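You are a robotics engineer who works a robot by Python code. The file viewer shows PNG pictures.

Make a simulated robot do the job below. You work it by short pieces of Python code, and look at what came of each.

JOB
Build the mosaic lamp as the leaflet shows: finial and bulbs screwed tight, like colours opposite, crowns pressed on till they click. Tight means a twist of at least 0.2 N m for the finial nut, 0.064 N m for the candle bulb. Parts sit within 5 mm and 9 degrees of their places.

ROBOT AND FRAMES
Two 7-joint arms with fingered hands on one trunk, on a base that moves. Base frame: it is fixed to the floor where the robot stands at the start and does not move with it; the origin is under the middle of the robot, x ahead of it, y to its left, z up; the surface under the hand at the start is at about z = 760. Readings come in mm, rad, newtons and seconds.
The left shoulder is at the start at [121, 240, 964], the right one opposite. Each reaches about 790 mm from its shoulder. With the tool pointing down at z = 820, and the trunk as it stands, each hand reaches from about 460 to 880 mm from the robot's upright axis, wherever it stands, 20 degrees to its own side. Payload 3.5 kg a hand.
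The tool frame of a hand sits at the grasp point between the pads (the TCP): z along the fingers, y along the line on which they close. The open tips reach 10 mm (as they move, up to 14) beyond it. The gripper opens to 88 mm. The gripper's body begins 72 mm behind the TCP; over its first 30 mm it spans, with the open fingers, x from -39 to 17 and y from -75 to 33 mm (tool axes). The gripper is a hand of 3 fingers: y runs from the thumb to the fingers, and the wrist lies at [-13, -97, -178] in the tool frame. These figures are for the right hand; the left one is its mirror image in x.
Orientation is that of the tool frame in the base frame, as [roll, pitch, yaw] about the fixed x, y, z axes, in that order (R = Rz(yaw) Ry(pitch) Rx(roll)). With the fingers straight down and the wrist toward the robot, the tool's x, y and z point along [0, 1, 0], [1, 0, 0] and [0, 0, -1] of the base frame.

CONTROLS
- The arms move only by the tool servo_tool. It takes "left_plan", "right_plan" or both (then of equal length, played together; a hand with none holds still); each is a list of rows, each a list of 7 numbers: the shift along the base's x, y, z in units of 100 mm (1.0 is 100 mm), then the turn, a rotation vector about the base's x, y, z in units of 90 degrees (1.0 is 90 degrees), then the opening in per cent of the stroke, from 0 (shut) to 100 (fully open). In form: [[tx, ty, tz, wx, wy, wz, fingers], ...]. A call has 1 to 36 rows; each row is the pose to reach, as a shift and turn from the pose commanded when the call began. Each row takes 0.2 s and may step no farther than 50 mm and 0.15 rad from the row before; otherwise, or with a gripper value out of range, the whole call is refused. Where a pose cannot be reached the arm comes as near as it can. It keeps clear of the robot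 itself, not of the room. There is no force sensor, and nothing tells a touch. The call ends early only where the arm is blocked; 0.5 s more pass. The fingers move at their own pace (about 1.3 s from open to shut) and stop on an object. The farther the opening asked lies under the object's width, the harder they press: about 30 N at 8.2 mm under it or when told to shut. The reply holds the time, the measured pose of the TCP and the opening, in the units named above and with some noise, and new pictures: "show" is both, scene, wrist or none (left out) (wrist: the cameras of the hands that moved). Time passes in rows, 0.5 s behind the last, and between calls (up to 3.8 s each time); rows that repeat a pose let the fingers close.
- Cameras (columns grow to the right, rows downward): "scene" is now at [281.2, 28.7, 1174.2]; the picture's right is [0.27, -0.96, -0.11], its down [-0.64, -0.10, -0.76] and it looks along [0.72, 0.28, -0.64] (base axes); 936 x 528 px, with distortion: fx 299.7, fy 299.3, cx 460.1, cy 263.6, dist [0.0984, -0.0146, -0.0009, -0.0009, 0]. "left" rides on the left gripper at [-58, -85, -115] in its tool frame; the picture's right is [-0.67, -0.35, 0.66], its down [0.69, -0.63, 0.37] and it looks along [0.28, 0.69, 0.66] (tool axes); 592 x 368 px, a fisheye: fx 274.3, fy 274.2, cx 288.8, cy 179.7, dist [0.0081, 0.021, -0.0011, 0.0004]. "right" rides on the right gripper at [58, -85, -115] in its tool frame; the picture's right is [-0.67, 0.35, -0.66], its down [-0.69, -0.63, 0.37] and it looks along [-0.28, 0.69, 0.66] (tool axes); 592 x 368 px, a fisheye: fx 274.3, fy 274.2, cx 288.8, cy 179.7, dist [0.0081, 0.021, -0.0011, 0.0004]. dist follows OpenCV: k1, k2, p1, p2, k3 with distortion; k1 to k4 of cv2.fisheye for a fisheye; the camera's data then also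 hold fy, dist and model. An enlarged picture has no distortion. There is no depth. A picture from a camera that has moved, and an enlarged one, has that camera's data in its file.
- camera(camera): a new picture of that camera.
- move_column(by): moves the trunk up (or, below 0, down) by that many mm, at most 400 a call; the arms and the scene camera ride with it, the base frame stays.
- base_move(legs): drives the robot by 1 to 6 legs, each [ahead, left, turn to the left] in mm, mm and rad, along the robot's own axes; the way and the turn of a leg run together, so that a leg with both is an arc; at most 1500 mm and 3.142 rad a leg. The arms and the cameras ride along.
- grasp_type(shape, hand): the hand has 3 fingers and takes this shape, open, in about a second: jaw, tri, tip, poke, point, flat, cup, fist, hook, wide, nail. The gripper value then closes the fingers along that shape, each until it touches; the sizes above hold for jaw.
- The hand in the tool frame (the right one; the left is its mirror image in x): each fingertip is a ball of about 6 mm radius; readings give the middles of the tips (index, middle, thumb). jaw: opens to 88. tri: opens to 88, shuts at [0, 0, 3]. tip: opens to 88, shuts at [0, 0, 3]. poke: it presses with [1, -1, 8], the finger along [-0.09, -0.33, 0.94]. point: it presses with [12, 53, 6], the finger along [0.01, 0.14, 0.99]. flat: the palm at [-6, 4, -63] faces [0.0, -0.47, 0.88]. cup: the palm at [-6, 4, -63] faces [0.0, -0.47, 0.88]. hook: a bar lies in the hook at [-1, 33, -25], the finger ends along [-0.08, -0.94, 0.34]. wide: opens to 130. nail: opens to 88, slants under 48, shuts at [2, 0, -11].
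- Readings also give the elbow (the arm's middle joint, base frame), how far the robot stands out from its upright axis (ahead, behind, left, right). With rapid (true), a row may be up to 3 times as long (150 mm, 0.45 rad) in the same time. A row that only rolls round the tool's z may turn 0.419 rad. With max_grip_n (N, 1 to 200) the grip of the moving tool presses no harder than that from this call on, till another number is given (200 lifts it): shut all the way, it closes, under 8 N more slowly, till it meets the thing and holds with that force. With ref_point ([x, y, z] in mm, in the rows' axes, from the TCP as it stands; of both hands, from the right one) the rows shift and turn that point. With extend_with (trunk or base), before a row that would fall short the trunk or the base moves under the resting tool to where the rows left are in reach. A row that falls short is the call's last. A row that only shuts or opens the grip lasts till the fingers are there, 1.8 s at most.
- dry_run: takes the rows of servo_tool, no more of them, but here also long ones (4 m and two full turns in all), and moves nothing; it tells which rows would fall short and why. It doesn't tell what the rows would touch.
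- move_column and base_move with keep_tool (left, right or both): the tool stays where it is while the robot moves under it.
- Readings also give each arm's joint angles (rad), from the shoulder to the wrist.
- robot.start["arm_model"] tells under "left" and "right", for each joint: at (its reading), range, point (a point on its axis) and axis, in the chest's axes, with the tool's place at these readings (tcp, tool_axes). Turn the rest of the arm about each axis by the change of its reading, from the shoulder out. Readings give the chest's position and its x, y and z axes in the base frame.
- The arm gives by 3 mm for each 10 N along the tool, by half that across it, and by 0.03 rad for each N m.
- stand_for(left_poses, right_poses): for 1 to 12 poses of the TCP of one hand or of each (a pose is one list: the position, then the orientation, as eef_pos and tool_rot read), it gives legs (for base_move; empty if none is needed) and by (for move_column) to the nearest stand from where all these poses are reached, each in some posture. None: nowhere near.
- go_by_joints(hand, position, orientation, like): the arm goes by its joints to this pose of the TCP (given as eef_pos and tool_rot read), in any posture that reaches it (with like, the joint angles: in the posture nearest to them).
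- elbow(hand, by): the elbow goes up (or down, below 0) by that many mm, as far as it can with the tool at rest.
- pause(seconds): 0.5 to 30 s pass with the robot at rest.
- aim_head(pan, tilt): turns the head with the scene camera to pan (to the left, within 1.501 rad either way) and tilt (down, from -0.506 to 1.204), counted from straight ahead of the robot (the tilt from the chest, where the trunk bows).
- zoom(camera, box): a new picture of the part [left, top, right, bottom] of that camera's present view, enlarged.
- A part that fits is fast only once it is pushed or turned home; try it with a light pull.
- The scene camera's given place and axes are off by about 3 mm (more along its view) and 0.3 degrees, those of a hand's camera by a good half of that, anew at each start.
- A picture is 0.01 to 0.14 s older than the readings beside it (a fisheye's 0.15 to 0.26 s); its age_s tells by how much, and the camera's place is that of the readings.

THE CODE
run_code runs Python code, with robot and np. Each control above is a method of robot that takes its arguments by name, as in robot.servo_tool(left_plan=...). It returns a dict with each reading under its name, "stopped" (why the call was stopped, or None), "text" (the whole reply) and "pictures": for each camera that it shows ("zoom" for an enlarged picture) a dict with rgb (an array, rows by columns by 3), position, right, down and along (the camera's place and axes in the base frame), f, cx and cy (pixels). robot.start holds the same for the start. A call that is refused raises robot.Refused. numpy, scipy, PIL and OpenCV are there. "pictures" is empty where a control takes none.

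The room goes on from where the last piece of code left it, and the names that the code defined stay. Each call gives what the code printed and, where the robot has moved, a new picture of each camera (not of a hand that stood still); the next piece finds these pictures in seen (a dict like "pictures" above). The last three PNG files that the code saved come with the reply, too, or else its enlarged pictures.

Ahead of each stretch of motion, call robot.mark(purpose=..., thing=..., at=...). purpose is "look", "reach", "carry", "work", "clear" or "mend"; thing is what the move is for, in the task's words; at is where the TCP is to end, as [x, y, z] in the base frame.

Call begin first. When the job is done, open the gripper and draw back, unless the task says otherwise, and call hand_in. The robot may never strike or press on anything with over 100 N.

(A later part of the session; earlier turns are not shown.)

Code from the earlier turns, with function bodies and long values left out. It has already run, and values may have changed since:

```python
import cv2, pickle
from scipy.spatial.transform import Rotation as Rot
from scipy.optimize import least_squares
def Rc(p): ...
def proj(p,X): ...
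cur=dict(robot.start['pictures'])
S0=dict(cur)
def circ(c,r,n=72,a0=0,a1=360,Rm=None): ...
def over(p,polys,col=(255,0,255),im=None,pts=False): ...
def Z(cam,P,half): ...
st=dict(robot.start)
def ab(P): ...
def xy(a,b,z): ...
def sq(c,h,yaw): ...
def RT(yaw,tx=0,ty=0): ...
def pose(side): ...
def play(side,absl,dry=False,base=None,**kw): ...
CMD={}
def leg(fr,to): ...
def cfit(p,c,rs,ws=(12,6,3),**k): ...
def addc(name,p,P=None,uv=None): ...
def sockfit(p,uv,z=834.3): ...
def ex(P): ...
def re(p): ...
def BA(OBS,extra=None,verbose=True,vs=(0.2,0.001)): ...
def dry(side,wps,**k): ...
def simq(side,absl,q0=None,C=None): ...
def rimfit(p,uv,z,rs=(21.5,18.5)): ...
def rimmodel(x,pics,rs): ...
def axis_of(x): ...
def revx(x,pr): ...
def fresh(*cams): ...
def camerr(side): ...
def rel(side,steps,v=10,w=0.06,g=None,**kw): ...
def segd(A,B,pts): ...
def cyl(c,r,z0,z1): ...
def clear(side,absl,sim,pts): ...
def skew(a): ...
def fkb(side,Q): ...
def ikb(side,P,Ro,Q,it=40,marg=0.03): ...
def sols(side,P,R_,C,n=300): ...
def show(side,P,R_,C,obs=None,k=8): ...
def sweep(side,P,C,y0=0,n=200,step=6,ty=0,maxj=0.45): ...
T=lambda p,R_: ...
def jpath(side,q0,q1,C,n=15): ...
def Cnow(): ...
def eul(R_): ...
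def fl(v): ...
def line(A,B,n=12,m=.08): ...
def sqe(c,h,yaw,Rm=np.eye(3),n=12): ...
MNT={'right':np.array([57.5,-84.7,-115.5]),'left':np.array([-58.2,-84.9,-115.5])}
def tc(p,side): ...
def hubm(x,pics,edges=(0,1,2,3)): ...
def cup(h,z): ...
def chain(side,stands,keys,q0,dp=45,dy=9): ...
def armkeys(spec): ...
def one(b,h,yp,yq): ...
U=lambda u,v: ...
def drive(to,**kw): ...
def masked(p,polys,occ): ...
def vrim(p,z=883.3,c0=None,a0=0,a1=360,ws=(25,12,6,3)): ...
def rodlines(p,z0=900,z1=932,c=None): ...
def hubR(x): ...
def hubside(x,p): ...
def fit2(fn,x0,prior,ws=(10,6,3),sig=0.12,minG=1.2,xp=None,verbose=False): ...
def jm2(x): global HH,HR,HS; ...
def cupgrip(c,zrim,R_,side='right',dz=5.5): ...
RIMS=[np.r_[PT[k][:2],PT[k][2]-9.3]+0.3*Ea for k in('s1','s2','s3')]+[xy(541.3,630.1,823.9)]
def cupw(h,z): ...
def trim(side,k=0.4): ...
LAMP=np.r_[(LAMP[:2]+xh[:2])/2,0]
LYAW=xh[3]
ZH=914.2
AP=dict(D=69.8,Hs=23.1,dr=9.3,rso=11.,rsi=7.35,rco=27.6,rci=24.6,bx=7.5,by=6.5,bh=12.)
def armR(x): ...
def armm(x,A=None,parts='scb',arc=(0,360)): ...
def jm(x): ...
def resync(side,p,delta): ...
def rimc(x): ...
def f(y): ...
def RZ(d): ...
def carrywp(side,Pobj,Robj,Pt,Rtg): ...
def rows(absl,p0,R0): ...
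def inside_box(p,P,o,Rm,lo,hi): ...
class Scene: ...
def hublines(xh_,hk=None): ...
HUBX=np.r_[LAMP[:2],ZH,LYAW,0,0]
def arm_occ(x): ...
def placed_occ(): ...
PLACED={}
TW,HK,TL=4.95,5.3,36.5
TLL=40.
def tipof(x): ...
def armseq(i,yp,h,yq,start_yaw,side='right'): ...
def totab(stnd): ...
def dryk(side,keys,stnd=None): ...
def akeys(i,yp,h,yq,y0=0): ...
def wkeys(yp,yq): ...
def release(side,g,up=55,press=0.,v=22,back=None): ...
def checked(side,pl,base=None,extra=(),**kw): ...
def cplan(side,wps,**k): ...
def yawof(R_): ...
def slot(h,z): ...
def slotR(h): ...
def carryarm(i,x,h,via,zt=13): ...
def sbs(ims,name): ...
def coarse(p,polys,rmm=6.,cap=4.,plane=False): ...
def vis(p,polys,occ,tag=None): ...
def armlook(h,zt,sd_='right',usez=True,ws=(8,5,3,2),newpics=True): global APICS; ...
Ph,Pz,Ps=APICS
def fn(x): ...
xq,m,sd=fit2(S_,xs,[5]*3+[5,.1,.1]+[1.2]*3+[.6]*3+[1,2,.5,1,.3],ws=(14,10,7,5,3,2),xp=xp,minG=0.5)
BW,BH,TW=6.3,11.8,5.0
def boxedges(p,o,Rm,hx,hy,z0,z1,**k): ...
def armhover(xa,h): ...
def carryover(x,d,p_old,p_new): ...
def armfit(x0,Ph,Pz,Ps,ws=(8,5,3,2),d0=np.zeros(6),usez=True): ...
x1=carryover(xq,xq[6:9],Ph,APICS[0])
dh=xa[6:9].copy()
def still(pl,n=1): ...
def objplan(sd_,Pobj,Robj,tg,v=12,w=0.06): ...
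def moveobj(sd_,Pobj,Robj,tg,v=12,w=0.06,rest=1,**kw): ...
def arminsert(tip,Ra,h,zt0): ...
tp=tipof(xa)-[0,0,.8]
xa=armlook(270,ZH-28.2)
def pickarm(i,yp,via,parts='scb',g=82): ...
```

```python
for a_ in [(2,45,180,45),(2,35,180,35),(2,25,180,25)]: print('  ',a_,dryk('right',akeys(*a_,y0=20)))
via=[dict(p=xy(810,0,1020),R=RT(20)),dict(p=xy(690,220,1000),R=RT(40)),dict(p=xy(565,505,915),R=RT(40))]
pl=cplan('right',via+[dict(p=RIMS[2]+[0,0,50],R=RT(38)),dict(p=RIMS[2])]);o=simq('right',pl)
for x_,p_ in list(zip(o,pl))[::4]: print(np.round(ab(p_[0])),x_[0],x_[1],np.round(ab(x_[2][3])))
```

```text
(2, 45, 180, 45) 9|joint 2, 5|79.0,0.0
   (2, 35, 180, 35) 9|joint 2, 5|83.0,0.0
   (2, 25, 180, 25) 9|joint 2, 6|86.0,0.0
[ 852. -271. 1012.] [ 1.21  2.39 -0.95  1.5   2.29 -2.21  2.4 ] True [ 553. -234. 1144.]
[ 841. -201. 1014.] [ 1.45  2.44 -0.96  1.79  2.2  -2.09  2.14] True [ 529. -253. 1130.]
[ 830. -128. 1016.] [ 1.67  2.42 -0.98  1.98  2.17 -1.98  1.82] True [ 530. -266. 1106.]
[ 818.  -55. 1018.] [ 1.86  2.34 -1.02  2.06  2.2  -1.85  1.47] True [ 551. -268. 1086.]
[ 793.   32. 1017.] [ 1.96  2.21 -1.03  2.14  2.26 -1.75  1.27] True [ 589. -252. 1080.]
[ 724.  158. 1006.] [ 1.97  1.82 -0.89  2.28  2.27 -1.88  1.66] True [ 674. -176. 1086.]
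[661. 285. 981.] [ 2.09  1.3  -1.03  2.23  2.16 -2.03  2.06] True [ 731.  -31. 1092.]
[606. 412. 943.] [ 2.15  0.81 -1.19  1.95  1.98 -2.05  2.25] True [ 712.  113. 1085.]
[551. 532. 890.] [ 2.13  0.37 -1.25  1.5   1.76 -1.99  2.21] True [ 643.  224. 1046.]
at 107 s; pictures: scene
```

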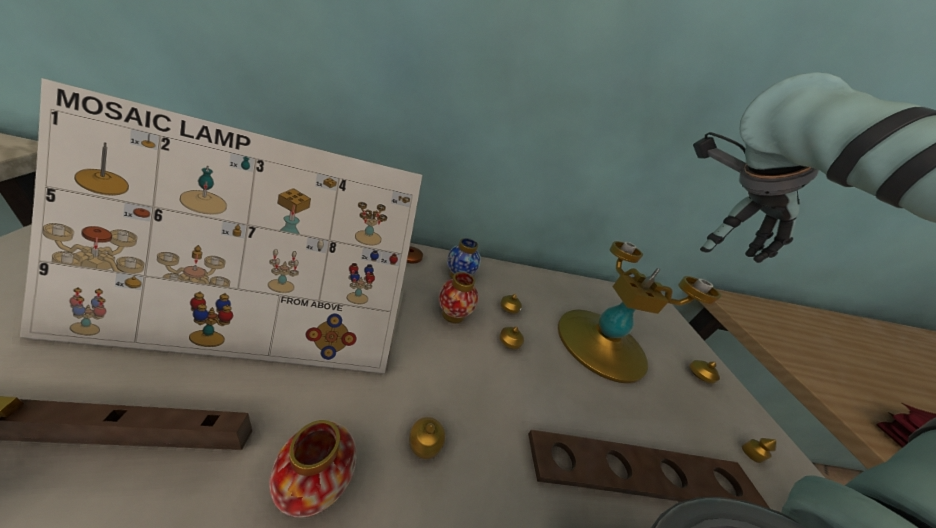

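```python
for a_ in [(3,105,90,15),(3,110,90,20)]: print('  ',a_,dryk('right',akeys(*a_,y0=10)))
for stnd in [(192,170,20),(192,200,24),(192,140,26)]:
    T_=totab(stnd);print(stnd)
    for yq in (90,45,0):
        ks=[(xy(810,0,1020),RT(20)),(xy(690,220,1000),RT(70))]+[T_(*k) for k in [(xy(760,0,1030),RT(yq)),(cupw(180,1020),RT(yq)),(cupw(180,938),RT(yq)),(cupw(180,1010),RT(yq))]+wkeys(45,0)]
        print('  ',yq,dryk('right',ks))
```

```text
(3, 105, 90, 15) OK
   (3, 110, 90, 20) OK
(192, 170, 20)
   90 3, 4, 5, 6, 7|joint 5|28.0,0.122
   45 OK
   0 OK
(192, 200, 24)
   90 3, 4, 5, 6, 7|joint 1, 5|35.0,0.105
   45 OK
   0 5|joint 2|14.0,0.0
(192, 140, 26)
   90 3, 4, 5, 6, 7|joint 1, 5|11.0,0.035
   45 OK
   0 5|joint 2|10.0,0.0
at 107 s; pictures: scene
```

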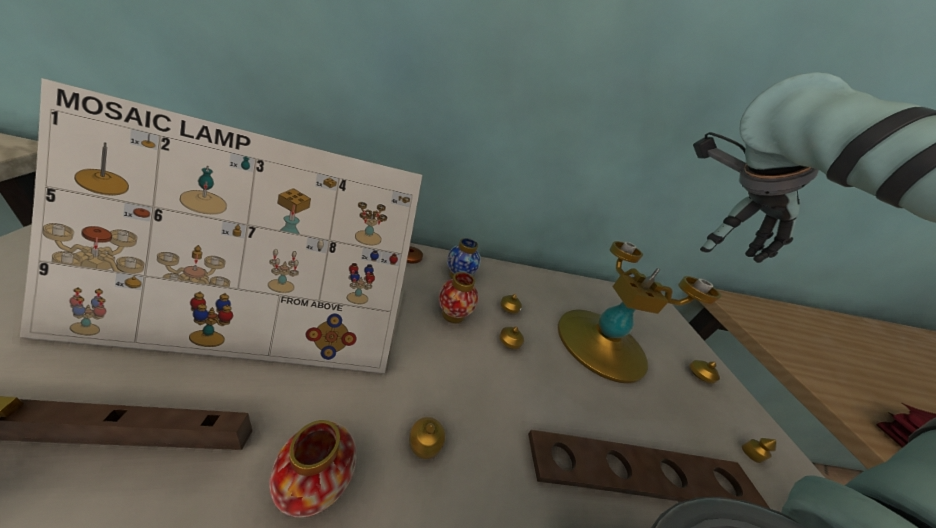

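```python
x=pickarm(3,110,[dict(p=xy(810,0,1020),R=RT(25)),dict(p=xy(690,230,1000),R=RT(72)),dict(p=xy(560,585,910),R=RT(107))],g=79)
```

```text
right t 118.4 ab [539.91 629.82 819.7 ] yaw 109.9 tilt [ 0.02 -0.11 -0.  ] w 43.7 elb [616.95 254.9  980.3 ] q [ 1.96  0.18 -1.16  0.92  1.87 -1.19  0.18]
[[4.9, 30.3, 3.5], [-9.3, 30.7, 2.6], [-0.5, -29.7, 3.0]]
[610.87 630.87 813.16] 179.92877807179005 [ 0.6  -2.02] 0.27934063010462723 expected [611.7 630.1 812.5] rim below TCP 4.2064087207368175
at 118 s; pictures: scene, right, l1.png
```

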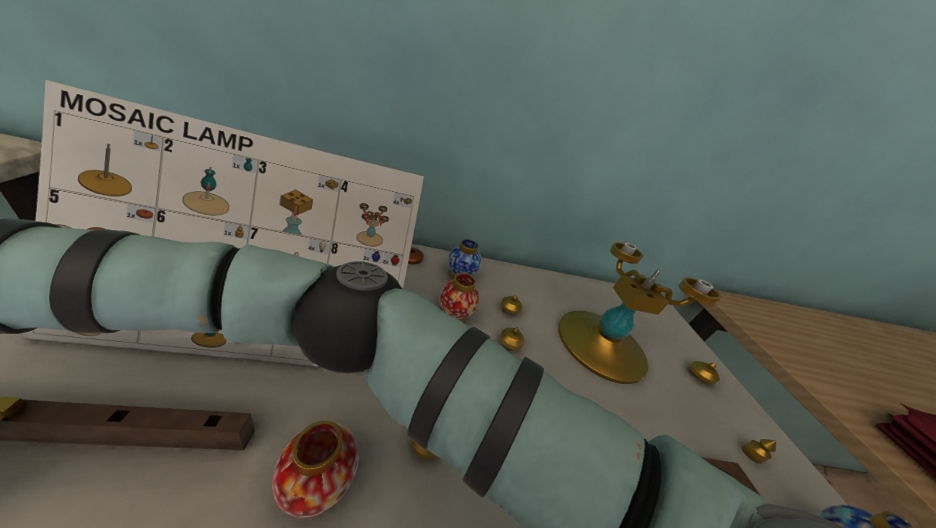

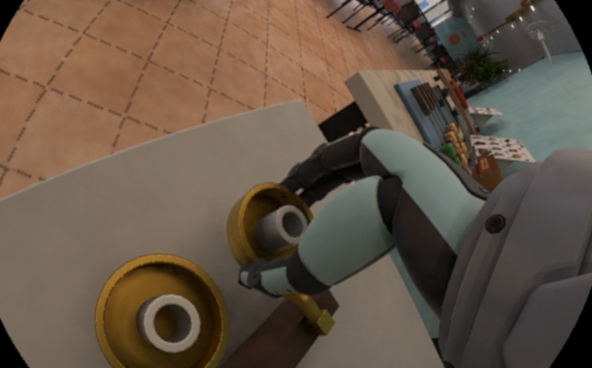

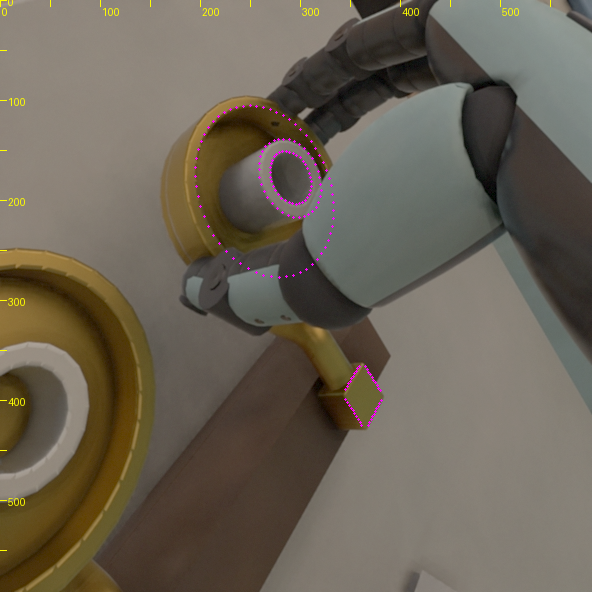

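```python
def carryarm(i,x,h,via,zt=13,**kw):
    robot.mark(purpose='carry',thing='lamp arm %d'%(i+1),at=fl(cupw(h,940)))
    Rn=RZ(x[3]);pv=x[:3]-[0,0,22]
    p1,R1_=carrywp('right',pv,armR(x),pv+[0,0,6],Rn)
    pe,Re=carrywp('right',tipof(x),armR(x),slot(h,ZH+zt),slotR(h))
    wps=[dict(p=p1,R=R1_,n=1.5),dict(p=p1+[0,0,30],v=12),dict(p=p1+[0,0,65],v=22)]+via+[dict(p=pe+[0,0,58-zt],R=Re),dict(p=pe,v=16)]
    pl=still(cplan('right',wps));checked('right',pl,extra=[(pe-[0,0,29+zt],Re,0)],**kw)
carryarm(3,x,90,[dict(p=xy(580,520,945),R=RT(100),v=28),dict(p=xy(700,200,1010),R=RT(62))],zt=28,max_grip_n=30)
```

```text
right t 126.1 ab [849.41 -99.27 993.5 ] yaw 20.1 tilt [-0.03  2.01 -0.  ] w 40.1 elb [ 536.62 -282.21 1054.1 ] q [ 2.11  2.43 -1.35  1.87  2.23 -1.61  0.75]
at 126 s; pictures: scene, right
```

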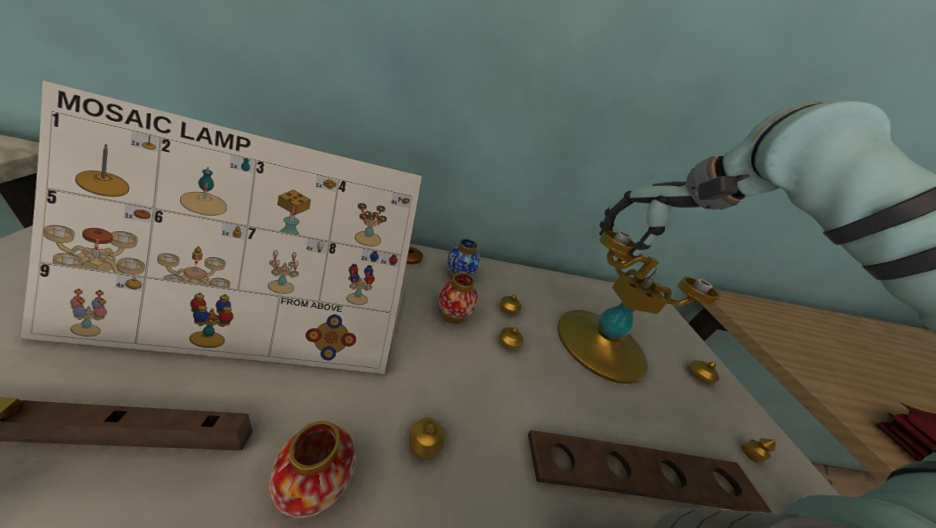

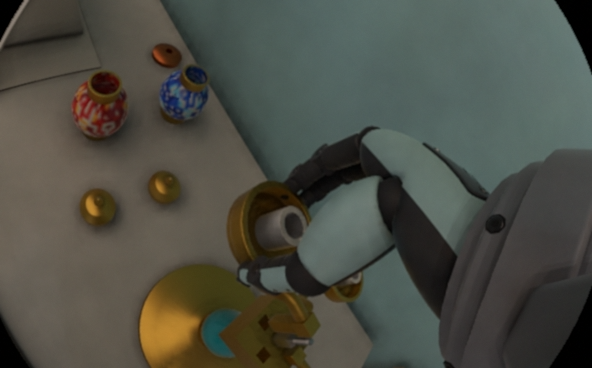

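```python
cur.update(seen);h=90;bt=slot(h,ZH+28+TLL)
Ph=Z('right',bt+xy(0,25,-10),110);Pz=Z('right',bt-[0,0,30],42);Ps=Z('scene',bt-[0,0,36],28)
x0=np.r_[bt,LYAW+h,0,0];cc=rimc(x0);sft=coarse(Ph,armm(x0,parts='sc'),7)
def cupm2(y,A=AP):
    Rm=Rot.from_rotvec([y[3],y[4],0]).as_matrix();c=np.array(y[:3]);return [circ(c+Rm@[0,0,A['dr']],r_,n=36,Rm=Rm) for r_ in(A['rso'],A['rsi'])]+[circ(c,A['rci'],n=60,Rm=Rm)]
y,m,sd=fit2(lambda y:[(Ph,l_) for l_ in cupm2(y)],np.r_[cc+sft,0,0],[5]*3+[.2,.2],ws=(12,8,5,3,2));print(ab(y[:3]),np.degrees(y[3:]),m,np.degrees(sd[3:]))
def fromcup(y,yaw):
    x=np.r_[0,0,0,yaw,y[3:5]];x[:3]=y[:3]-armR(x)@[AP['D'],0,AP['Hs']-AP['dr']];return x
x1=fromcup(y,LYAW+h)
def armall(x,p): Rm=armR(x);return boxedges(p,x[:3],Rm,6.5,6.5,-12,0)+boxedges(p,x[:3],Rm,TW,TW,-TL,-12,top=False,bottom=False,n=16)
sbs([over(Ph,armm(x1),pts=True),over(Pz,armall(x1,Pz)+hublines(HUBX),pts=True)],'l1.png');over(Ps,armall(x1,Ps),pts=True).save('l2.png')
```

```text
[850.95 -97.04 997.43] [2.14 6.75] 0.42234863592290167 [0.92 0.63]
at 126 s; pictures: l1.png, l2.png
```

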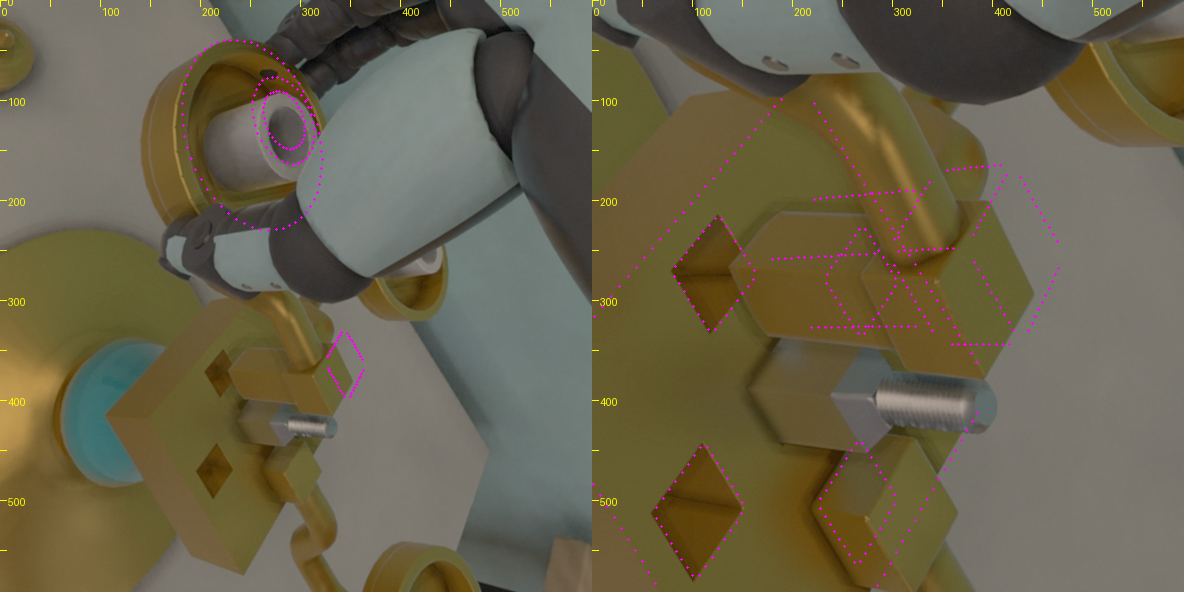

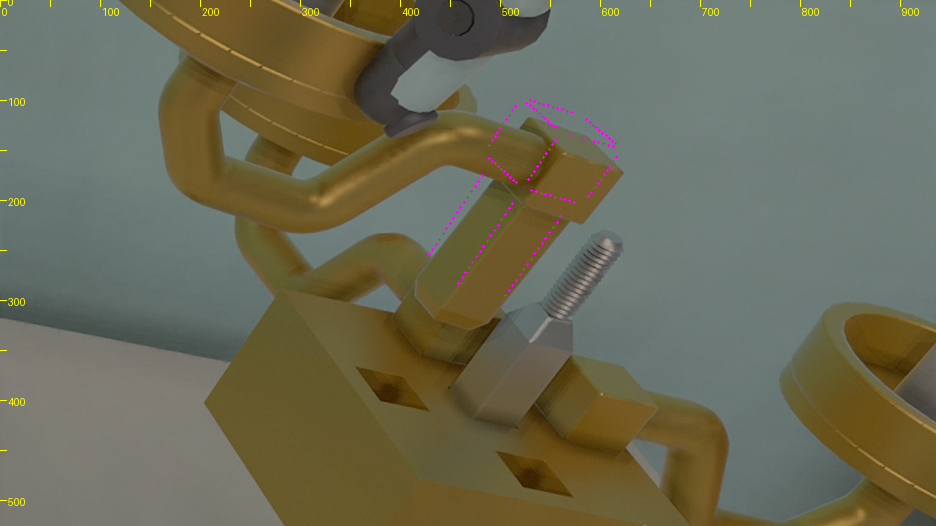

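```python
def seed(x0,obs,pr=[8,8,8,4,.2,.2]):
    def f(x): return np.r_[np.concatenate([(proj(p,x[:3]+armR(x)@np.array(q,float))[0]-uv)*((x[:3]-p['position'])@p['along']/p['f'])/.5 for p,q,uv in obs]),(x-x0)/pr]
    s_=least_squares(f,x0);print(ab(s_.x[:3]),s_.x[3]-13.28,np.degrees(s_.x[4:]),np.abs(s_.fun).max());return s_.x
x1=seed(x0,[(Ph,[AP['D'],0,AP['Hs']],(287,130)),(Pz,[0,0,0],(392,288)),(Ps,[0,0,0],(574,143)),(Pz,[5,5,-TL],(138,267)),(Ps,[5,5,-TL],(435,313))])
xa,_=armfit(x1,Ph,Pz,Ps,ws=(10,7,5,3,2));print('tip-slot',ab(tipof(xa)-slot(h,ZH)))
```

```text
[ 845.27 -166.33  975.97] 87.3679380381903 [5.47 4.27] 1.2988143584741407
block [ 846.66 -167.44  974.53] yaw 88.28 tilt [6.16 5.5 ] d [ 0.07  0.05  0.85 -0.68 -0.02 -0.96] hub -0.48 [0.5  1.23] m 0.23 sd [0.12 0.09 0.1 ]
tip-slot [-5.83  6.73 20.49]
at 126 s; pictures: l1.png, l2.png
```

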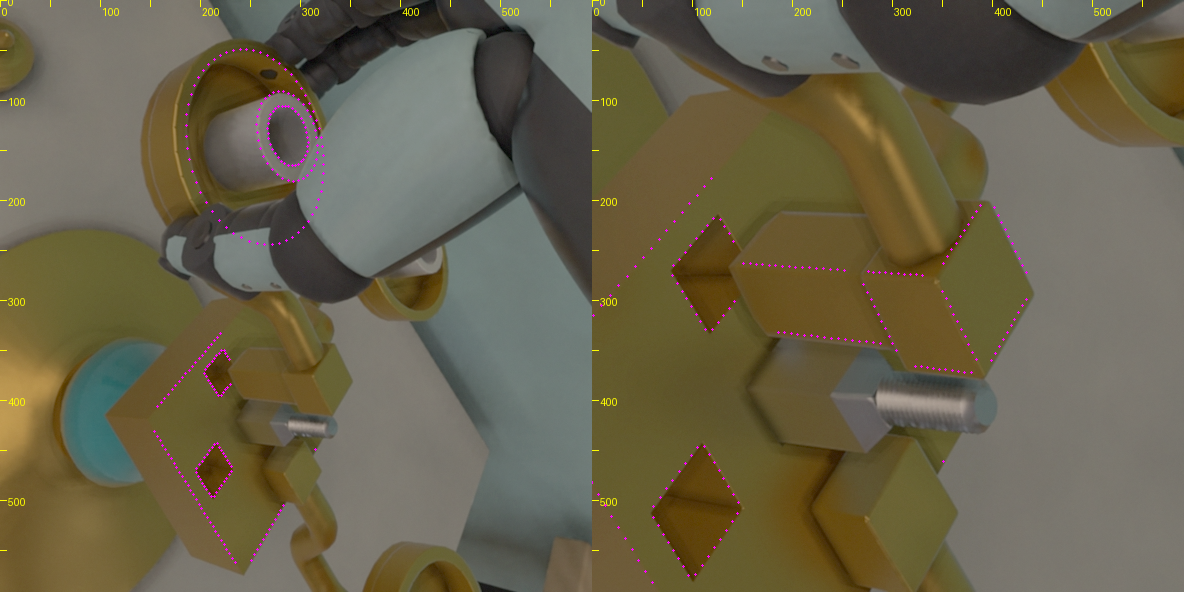

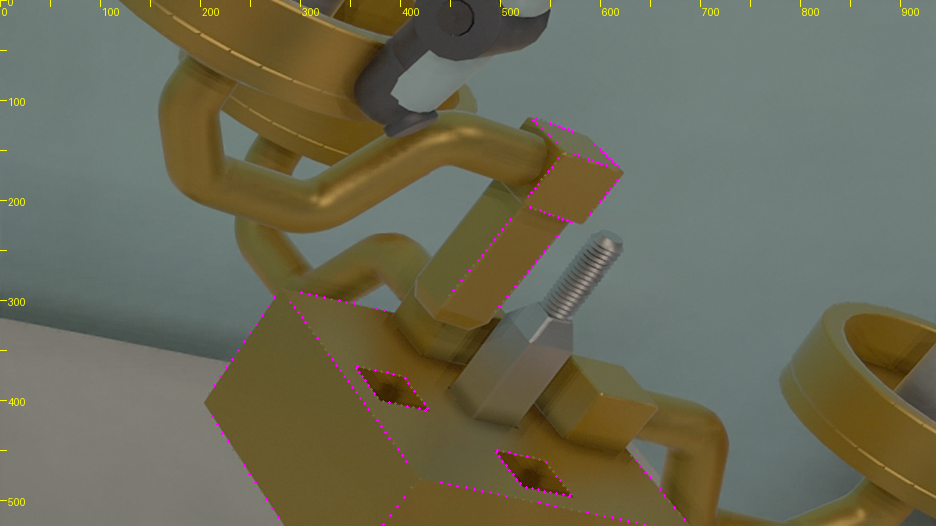

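```python
resync('right',Ph,xa[6:9]);PREV=(xa.copy(),Ph)
def armhover(xa,h,z=3):
    return moveobj('right',tipof(xa),armR(xa),[(slot(h,ZH+z+6),slotR(h),dict(n=2)),(slot(h,ZH+z),slotR(h),dict(v=4))],rest=1)
def armlook2(h,zt,usez=True,ws=(8,5,3,2),hz=42):
    global APICS,PREV
    bt=slot(h,zt+TLL);u=xy(np.cos(np.radians(h)),np.sin(np.radians(h)),0);fresh('right','scene')
    APICS=Ph,Pz,Ps=Z('right',bt+25*u-[0,0,10],110),Z('right',bt-[0,0,22],hz) if usez else Z('right',bt+70*u+[0,0,15],70),Z('scene',bt-[0,0,28],24)
    x1=carryover(PREV[0],PREV[0][6:9],PREV[1],Ph);dh=np.zeros(3)
    if usez:
        occ=arm_occ(x1)+placed_occ();hl=vis(Ph,hublines(HUBX),occ,'hub');dh=-coarse(Ph,hl,5,plane=True)
        dh,m,sd=fit2(lambda d:[(Ph,l_-d) for l_ in hl],dh,[1.]*3,ws=(6,4,2),xp=np.zeros(3))
        s1=coarse(Pz,armall(x1,Pz),2.5);print('in-hand shift',s1)
        if np.linalg.norm(s1)>.4:
            cc=rimc(x1);x1=seed(x1,[(Ph,[AP['D'],0,AP['Hs']],proj(Ph,x1[:3]+armR(x1)@[AP['D'],0,AP['Hs']])[0]),(Pz,[0,0,-15],proj(Pz,x1[:3]+armR(x1)@[0,0,-15]+s1)[0])],pr=[2,2,2,1,.03,.03])
        x1[:3]+=dh
    occ=arm_occ(x1)+placed_occ();bl=vis(Ps,armall(x1,Ps),[o for o in occ if o[0] not in('blk','ten')])
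    sft=coarse(Ps,bl,2.5);print('dh',dh,'scene shift',sft)
    if not usez: x1[:3]+=sft;dh=dh+sft
    xa,_=armfit(x1,Ph,Pz,Ps,ws=ws,d0=np.r_[dh,0,0,0],usez=usez);resync('right',Ph,xa[6:9]);PREV=(xa.copy(),Ph)
    print('tip-slot',ab(tipof(xa)-slot(h,ZH)));return xa
armhover(xa,90,3.5);xa=armlook2(90,ZH+3.5)
```

```text
resync [ 0.97 -0.3  -0.04]
right t 127.6 ab [ 849.44 -100.    969.8 ] yaw 20.9 tilt [-0.61 -4.93  0.05] w 40.1 elb [ 531.58 -282.26 1047.8 ] q [ 2.12  2.45 -1.42  1.98  2.08 -1.55  0.74]
in-hand shift [ 0.9  -0.32  1.02]
[ 850.21 -172.09  958.65] 89.33395943365828 [0.02 0.51] 0.4118051266813154
dh [-0.5   2.33  0.11] scene shift [-0.28 -0.46 -0.04]
block [ 852.36 -172.33  956.06] yaw 87.32 tilt [-0.84 -0.57] d [ 0.13  1.78 -0.77 -0.47  0.14 -0.9 ] hub -0.45 [0.84 1.46] m 0.42 sd [0.16 0.11 0.12]
resync [-0.22 -0.47 -0.75]
tip-slot [ 2.88 -3.87  1.48]
at 128 s; pictures: scene, right, l1.png, l2.png
```

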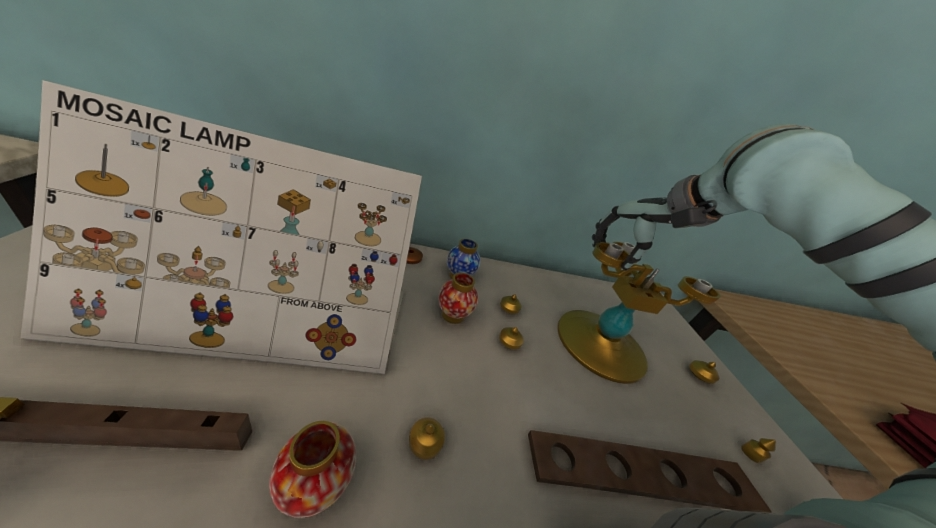

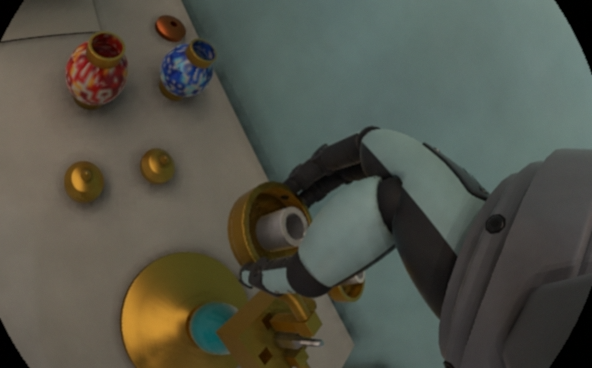

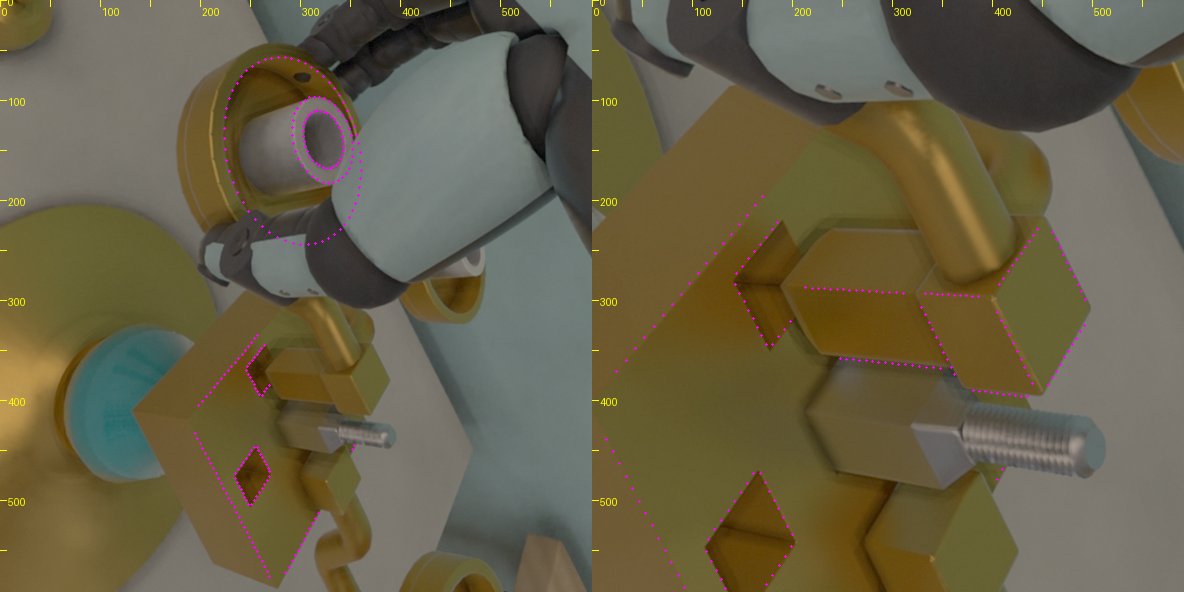

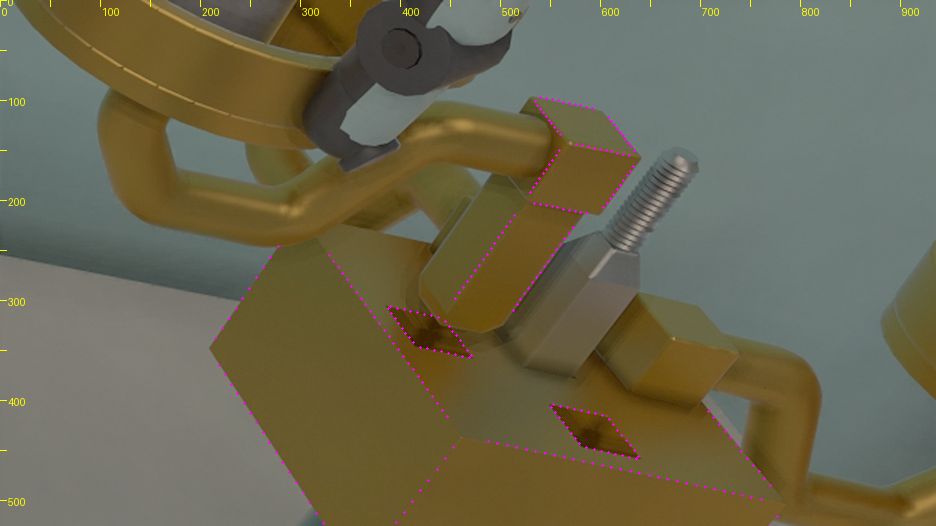

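```python
HAND55=np.array([(235,266),(260,257),(288,247),(299,238),(307,214),(320,200),(298,200),(280,188),(298,160),(330,141),(372,124),(592,100),(592,368),(438,368),(436,312),(400,250),(347,283),(313,300),(268,301),(235,287)],np.float32)
HMASK=HAND55
def fishpic(p):
    q=dict(S0[p['cam']]);q.pop('rgb');q.update({k:p[k] for k in('position','right','down','along')});return q
def unhand(p,P,poly=None):
    poly=HMASK if poly is None else poly;uv=proj(fishpic(p),P)
    return np.array([cv2.pointPolygonTest(poly,(float(u),float(v)),False)<0 for u,v in uv])
def arcs(c,r,Rm,p,which,n=40):
    """near or far half of a circle, as seen from p"""
    v=Rm.T@(p['position']-c);a_=np.degrees(np.arctan2(v[1],v[0]));hw=np.degrees(np.arccos(min(1,r/max(np.hypot(*v[:2]),1e-6))))
    return circ(c,r,n=n,a0=a_-hw,a1=a_+hw,Rm=Rm) if which=='near' else circ(c,r,n=n,a0=a_+hw,a1=a_+360-hw-.01,Rm=Rm)
def sides(c0,c1,r,p,n=8):
    ax=(c1-c0)/np.linalg.norm(c1-c0);v=p['position']-c0;v=v-ax*(v@ax);d=np.linalg.norm(v);v/=d;t=np.cross(ax,v);k=r/d
    return [line(c0+r*(k*v+s*np.sqrt(1-k*k)*t),c1+r*(k*v+s*np.sqrt(1-k*k)*t),n) for s in(-1,1)]
CUP=dict(ro=27.65,h=15.)
def cupfull(c,Rm,p,ro=None,hh=None):
    ro=ro or CUP['ro'];hh=hh or CUP['h'];zz=Rm[:,2];top=c+AP['dr']*zz
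    return [circ(top,AP['rso'],n=36,Rm=Rm),circ(top,AP['rsi'],n=30,Rm=Rm),arcs(c,ro,Rm,p,'far'),arcs(c-hh*zz,ro,Rm,p,'near'),circ(c,AP['rci'],n=50,Rm=Rm)]+sides(c-hh*zz,c,ro,p)+sides(c-4*zz,top,AP['rso'],p)
class Scene:
    def __init__(s,fn,occ,x0):
        s.fn=fn;s.keep=[]
        for p,P,tag in fn(x0):
            k=np.ones(len(P),bool)
            for t,o,Rm,lo,hi in occ:
                if t!=tag:k&=~inside_box(p,P,o,Rm,lo,hi)
            if p['cam']!='scene':k&=unhand(p,P)
            s.keep.append(k)
    def __call__(s,x): return [(p,P[k]) for (p,P,t),k in zip(s.fn(x),s.keep) if k.sum()>=4]
Ph,Pz,Ps=APICS;Pc=Z('right',rimc(xa),60);Pc2=Z('scene',rimc(xa)-[0,0,5],30)
def fn(y):
    Rm=Rot.from_rotvec([y[3],y[4],0]).as_matrix();return [(Pc,l_,'cup') for l_ in cupfull(y[:3],Rm,Pc,y[5],y[6])]
y0=np.r_[rimc(xa)-xa[6:9],xa[4:6],27.65,15];S_=Scene(fn,[],y0)
y,m,sd=fit2(S_,y0,[5]*3+[.2,.2,.3,2],ws=(14,10,6,4,2),minG=0.8);print(ab(y[:3]+xa[6:9]),np.degrees(y[3:5]),y[5:],m,sd,'was',ab(rimc(xa)))
over(Pc,[l_ for q,l_ in S_(y)],pts=True).save('l1.png');over(Pc2,cupfull(y[:3]+xa[6:9]-xa[9:12],Rot.from_rotvec([y[3],y[4],0]).as_matrix(),Pc2,y[5],y[6]),pts=True).save('l2.png')
```

```text
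[ 853.44 -101.77  971.69] [0.14 0.27] [27.69 14.33] 0.21550920002486618 [0.69 0.07 0.63 0.01 0.01 0.18 0.47] was [ 855.53 -102.37  969.75]
at 128 s; pictures: l1.png, l2.png
```

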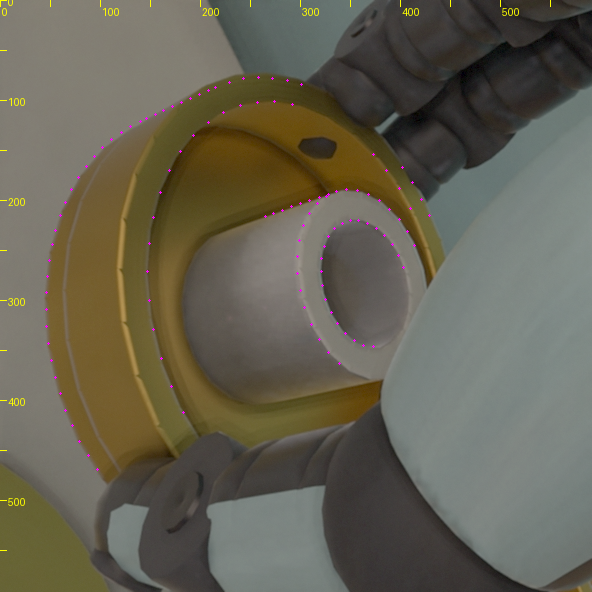

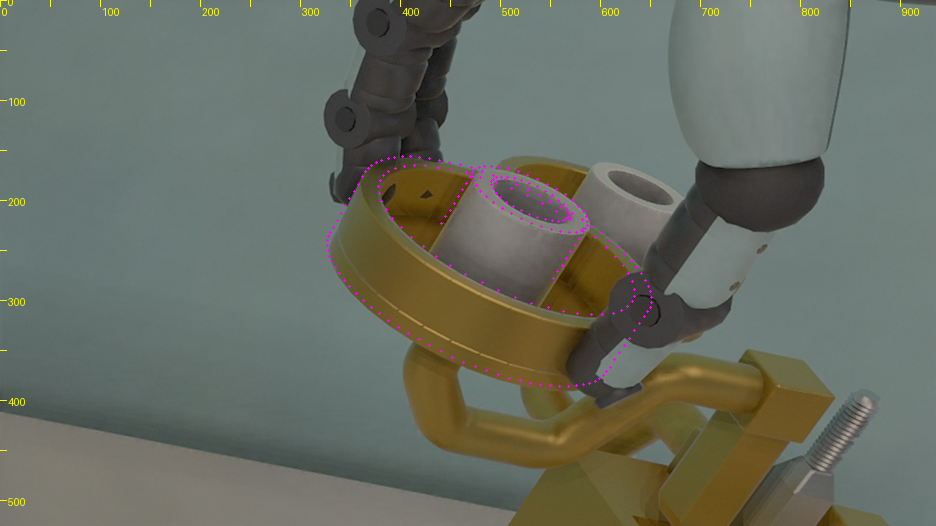

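```python
def rodl(p,hx):
    cs=sq([LAMP[0],LAMP[1],0],4.5,LYAW)[:4];d=LAMP[:2]-p['position'][:2];dd=cs[:,:2]@d;o=[line(np.r_[cs[i,:2],ZH+2],np.r_[cs[i,:2],932],10) for i in range(4) if i!=dd.argmax()]
    return o+sides(LAMP+[0,0,940],LAMP+[0,0,955],2.75,p,10)
def armfit5(x0,pics,ws=(8,5,3,2),d0=np.zeros(6),shape=False,draw=True):
    Ph,Pz,Ps,Pc,Pc2=pics
    def fn(x):
        dh,ds=x[6:9],x[9:12];Rm=armR(x);o=x[:3];hx=np.r_[HUBX[:3],x[12:15]];D_,Hs_,ro,hh=x[15:19];c=o+Rm@[D_,0,Hs_-AP['dr']];M=[]
        for p,d in[(Pc,dh),(Pc2,ds)]: M+=[(p,l_-d,'cup') for l_ in cupfull(c,Rm,p,ro,hh)]
        for p,d in[(Pz,dh),(Ps,ds)]:
            M+=[(p,l_-d,'blk') for l_ in boxedges(p,o,Rm,6.5,6.5,-12,0)]+[(p,l_-d,'ten') for l_ in boxedges(p,o,Rm,TW,TW,-TL,-12,top=False,bottom=False,n=16)]
            M+=[(p,l_-d,'rod') for l_ in rodl(p,hx)]
        for p,d in[(Ph,dh),(Pz,dh),(Ps,ds)]: M+=[(p,l_-d,'hub') for l_ in hublines(hx)]
        for p,d in[(Ph,dh),(Ps,ds)]: M+=[(p,l_-d,'hub') for l_ in hubside(hx,p)]
        return M
    xp=np.r_[x0[:6],np.zeros(6),LYAW,0,0,AP['D'],AP['Hs'],CUP['ro'],CUP['h']];xs=xp.copy();xs[6:12]=d0;xs[12:15]=HUBX[3:6]
    occ=[o for o in arm_occ(x0) if o[0]!='tube']+[('cup',x0[:3],armR(x0),[7,-4.5,-10],[30,4.5,-1])]+placed_occ();S_=Scene(fn,occ,xs)
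    x,m,sd=fit2(S_,xs,[5]*3+[5,.1,.1]+[1.2]*3+[.6]*3+[.7,.012,.012]+([.4,.5,.2,.7] if shape else [.15,.2,.05,.1]),ws=ws,xp=xp,minG=0.6)
    print('block',ab(x[:3]),'yaw %.2f'%(x[3]-13.28),'tilt',np.degrees(x[4:6]),'d',x[6:12],'hub %.2f'%(x[12]-13.28),np.degrees(x[13:15]),x[15:],'m %.2f'%m,'sd',sd[:3])
    if draw:
        M=S_(x);O=lambda p:over(p,[l_ for q,l_ in M if q is p],pts=True)
        sbs([O(Pc),O(Pz)],'l1.png');O(Ps).save('l2.png')
    return x
CUP.update(ro=27.7,h=14.3);pics=(Ph,Pz,Ps,Pc,Pc2);HUBX[3:6]=[LYAW,.008,.015]
xA=armfit5(xa,pics,d0=xa[6:12],shape=True,draw=False)
x1=xa.copy();x1[:3]+=xy(-2,2.5,2.5);x1[3]+=2;x1[4:6]=[0,.008]
xB=armfit5(x1,pics,d0=xa[6:12],shape=True,ws=(12,8,5,3,2))
```

```text
block [ 851.99 -171.86  956.28] yaw 88.65 tilt [-0.46  0.12] d [-0.1   1.9  -0.59 -1.12  0.43 -0.65] hub -0.30 [0.68 1.13] [69.97 24.58 27.71 14.6 ] m 0.34 sd [0.15 0.09 0.11]
block [ 852.03 -171.88  956.26] yaw 89.57 tilt [0.02 0.09] d [-0.14  1.95 -0.54 -0.98  0.32 -0.74] hub -0.32 [0.69 1.13] [70.11 24.38 28.01 14.63] m 0.34 sd [0.16 0.09 0.11]
at 128 s; pictures: l1.png, l2.png
```

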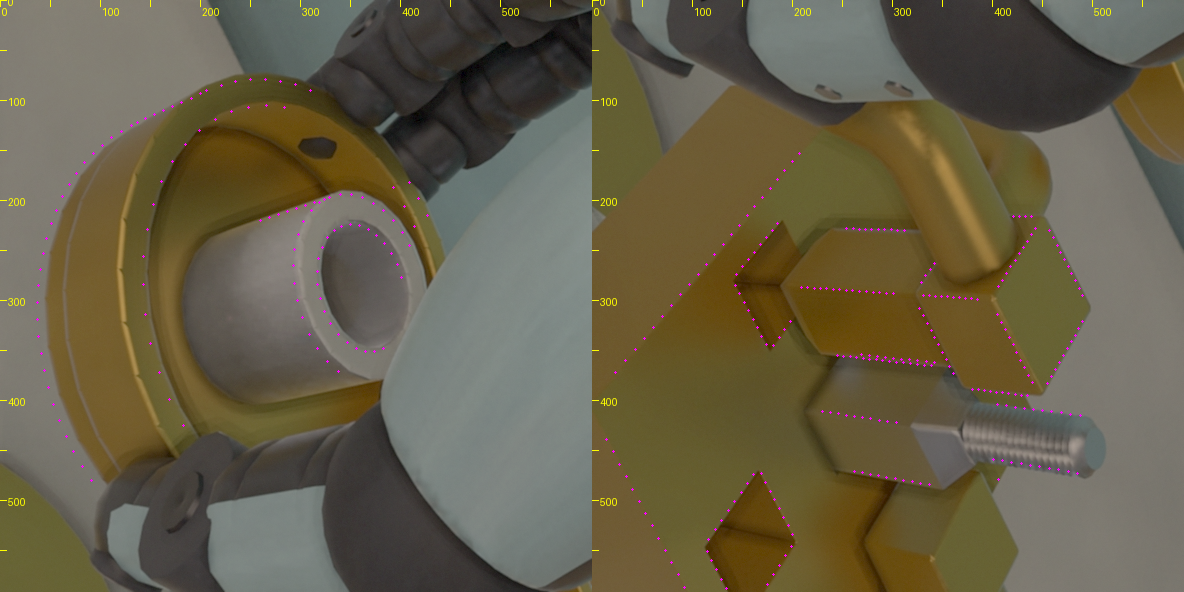

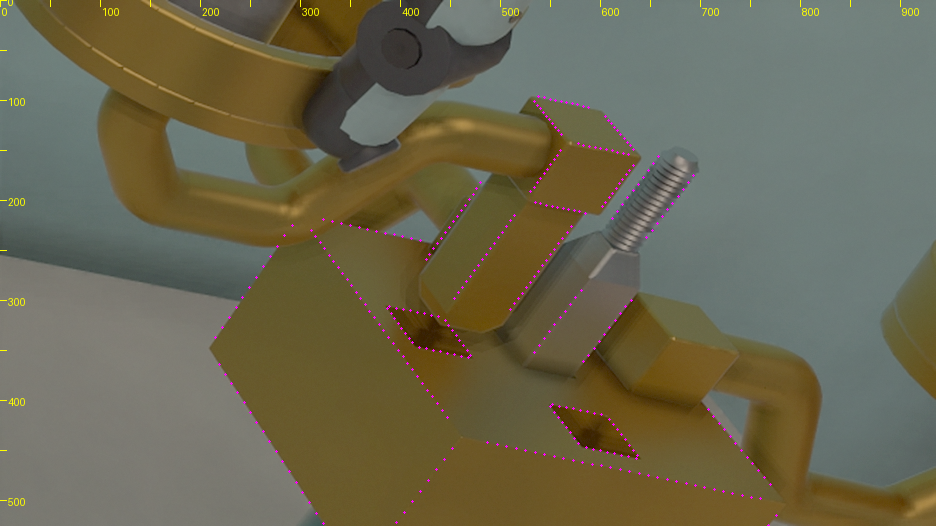

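```python
HUBX[3:6]=xA[12:15];AP.update(D=69.9,Hs=24.3);CUP.update(h=14.5)
print(ab(tipof(xA)-slot(90,ZH)))
resync('right',Ph,xA[6:9]);PREV=(xA.copy(),Ph)
def armlook5(h,zt,ws=(8,5,3,2),hz=42,usez=True):
    global APICS,PREV
    bt=slot(h,zt+TLL);u=xy(np.cos(np.radians(h)),np.sin(np.radians(h)),0);fresh('right','scene');rc=bt+70*u+[0,0,15]
    APICS=Ph,Pz,Ps,Pc,Pc2=Z('right',bt+25*u-[0,0,10],110),Z('right',bt-[0,0,22],hz),Z('scene',bt-[0,0,28],24),Z('right',rc,60),Z('scene',rc-[0,0,5],30)
    x1=carryover(PREV[0],PREV[0][6:9],PREV[1],Ph);dh=np.zeros(3)
    if usez:
        occ=arm_occ(x1)+placed_occ();hl=vis(Ph,hublines(HUBX),occ,'hub');hl=[l_[unhand(Ph,l_)] for l_ in hl];hl=[l_ for l_ in hl if len(l_)>3];dh=-coarse(Ph,hl,5,plane=True)
        dh,m,sd=fit2(lambda d:[(Ph,l_-d) for l_ in hl],dh,[1.]*3,ws=(6,4,2),xp=np.zeros(3));x1[:3]+=dh
    occ=arm_occ(x1)+placed_occ();bl=vis(Ps,armall(x1,Ps),[o for o in occ if o[0] not in('blk','ten')])
    sft=coarse(Ps,bl,2.5);print('carry-over tip',ab(tipof(x1)-slot(h,ZH)),'dh',dh,'scene shift',sft)
    if not usez: x1[:3]+=sft;dh=dh+sft
    xa=armfit5(x1,APICS,ws=ws,d0=np.r_[dh,-.7,0,-.6]);HUBX[3:6]=xa[12:15];resync('right',Ph,xa[6:9]);PREV=(xa.copy(),Ph)
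    print('tip-slot',ab(tipof(xa)-slot(h,ZH)));return xa
moveobj('right',tipof(xA),armR(xA),[(slot(90,ZH+3),slotR(90),dict(v=3))],rest=2)
xa=armlook5(90,ZH+3,ws=(12,8,5,3,2))
```

```text
[ 2.15 -3.03  1.77]
resync [-0.22  0.12  0.18]
right t 128.7 ab [847.36 -98.38 972.1 ] yaw 21.9 tilt [-0.32 -3.67  0.02] w 40.1 elb [ 528.19 -282.69 1045.5 ] q [ 2.12  2.45 -1.41  1.97  2.11 -1.55  0.73]
carry-over tip [-0.78 -0.09  2.87] dh [ 0.34 -0.91 -0.97] scene shift [0.73 0.51 0.92]
block [ 850.05 -169.51  957.28] yaw 90.10 tilt [0.7  1.21] d [ 0.31 -0.88 -0.99 -0.81  0.12 -0.87] hub -0.40 [0.59 1.12] [69.95 24.32 27.71 14.53] m 0.28 sd [0.12 0.08 0.09]
resync [-0.95 -0.04 -0.53]
tip-slot [-0.39  0.28  2.81]
at 129 s; pictures: scene, right, l1.png, l2.png
```

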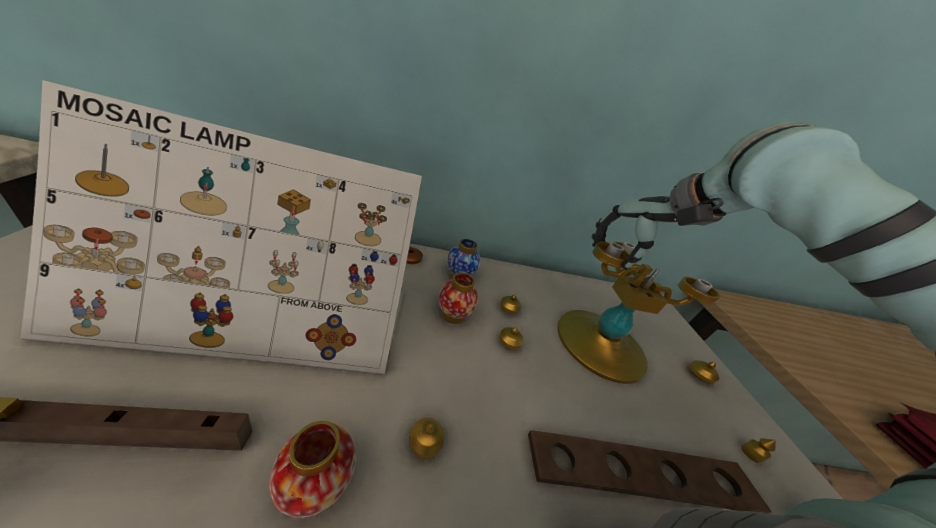

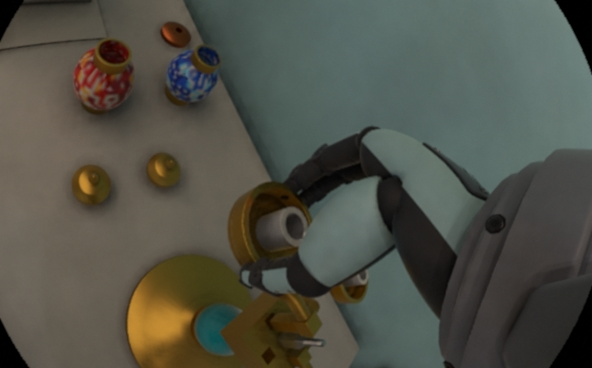

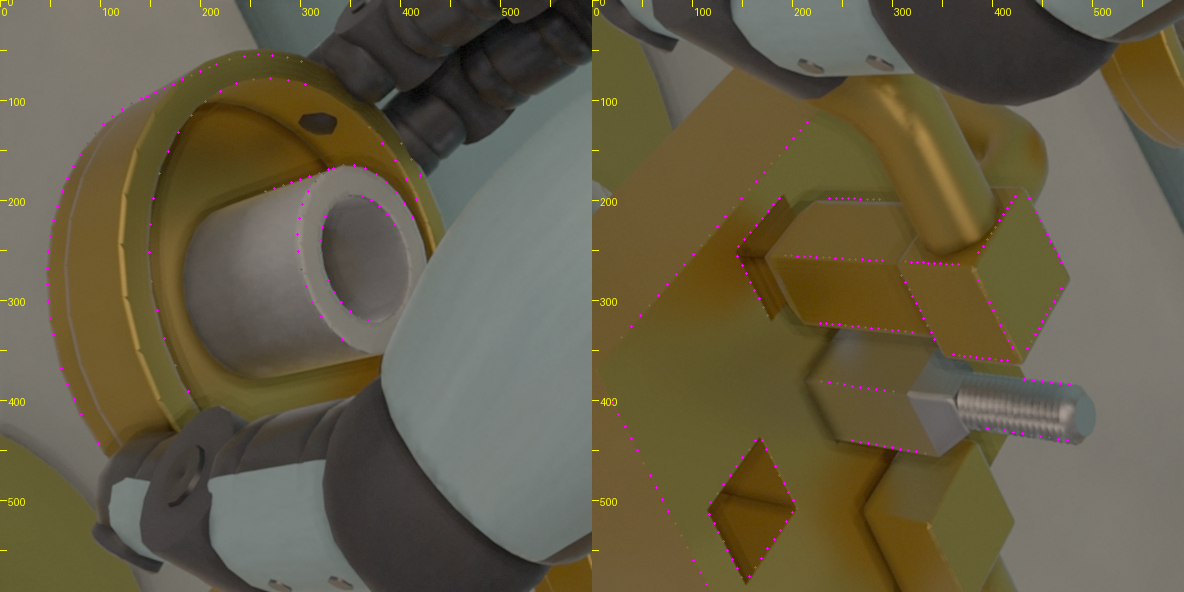

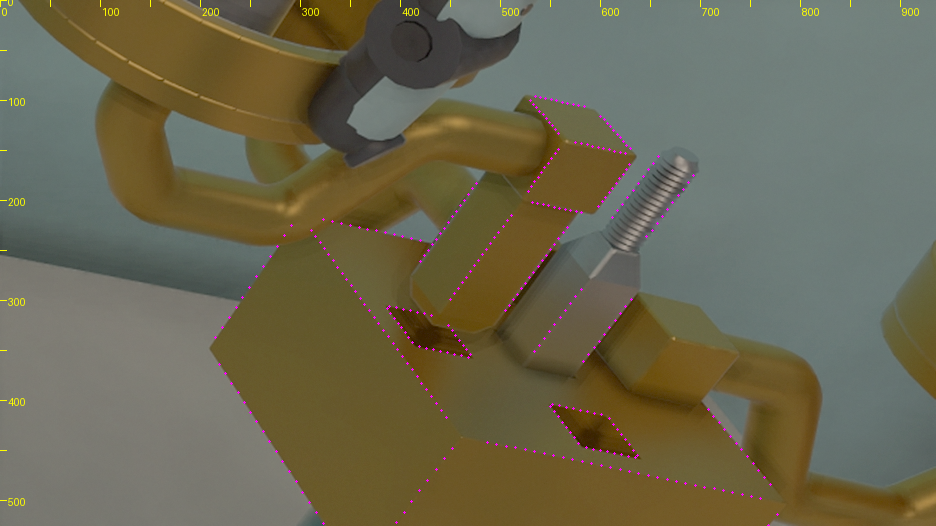

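```python
moveobj('right',tipof(xa),armR(xa),[(slot(90,ZH+1.5),slotR(90),dict(n=1)),(slot(90,ZH-8),slotR(90),dict(v=3.5))],rest=0)
xa=armlook5(90,ZH-8,ws=(12,8,5,3,2))
```

```text
right t 130.2 ab [846.5  -97.25 962.6 ] yaw 21.5 tilt [-0.26 -3.72  0.02] w 39.7 elb [ 527.14 -287.58 1042.4 ] q [ 2.12  2.46 -1.44  1.99  2.08 -1.52  0.72]
carry-over tip [ 0.05  0.17 -6.05] dh [ 0.07  0.57 -0.23] scene shift [-0.44 -1.34  0.64]
block [ 849.42 -168.91  951.28] yaw 89.16 tilt [-1.07 -1.47] d [-0.41  0.77  0.22 -0.56  0.22 -0.42] hub 0.18 [0.4  0.39] [69.84 24.32 27.7  14.5 ] m 0.32 sd [0.18 0.11 0.13]
resync [-0.38  0.26  2.38]
tip-slot [ 0.73 -0.76 -3.06]
at 130 s; pictures: scene, right, l1.png, l2.png
```

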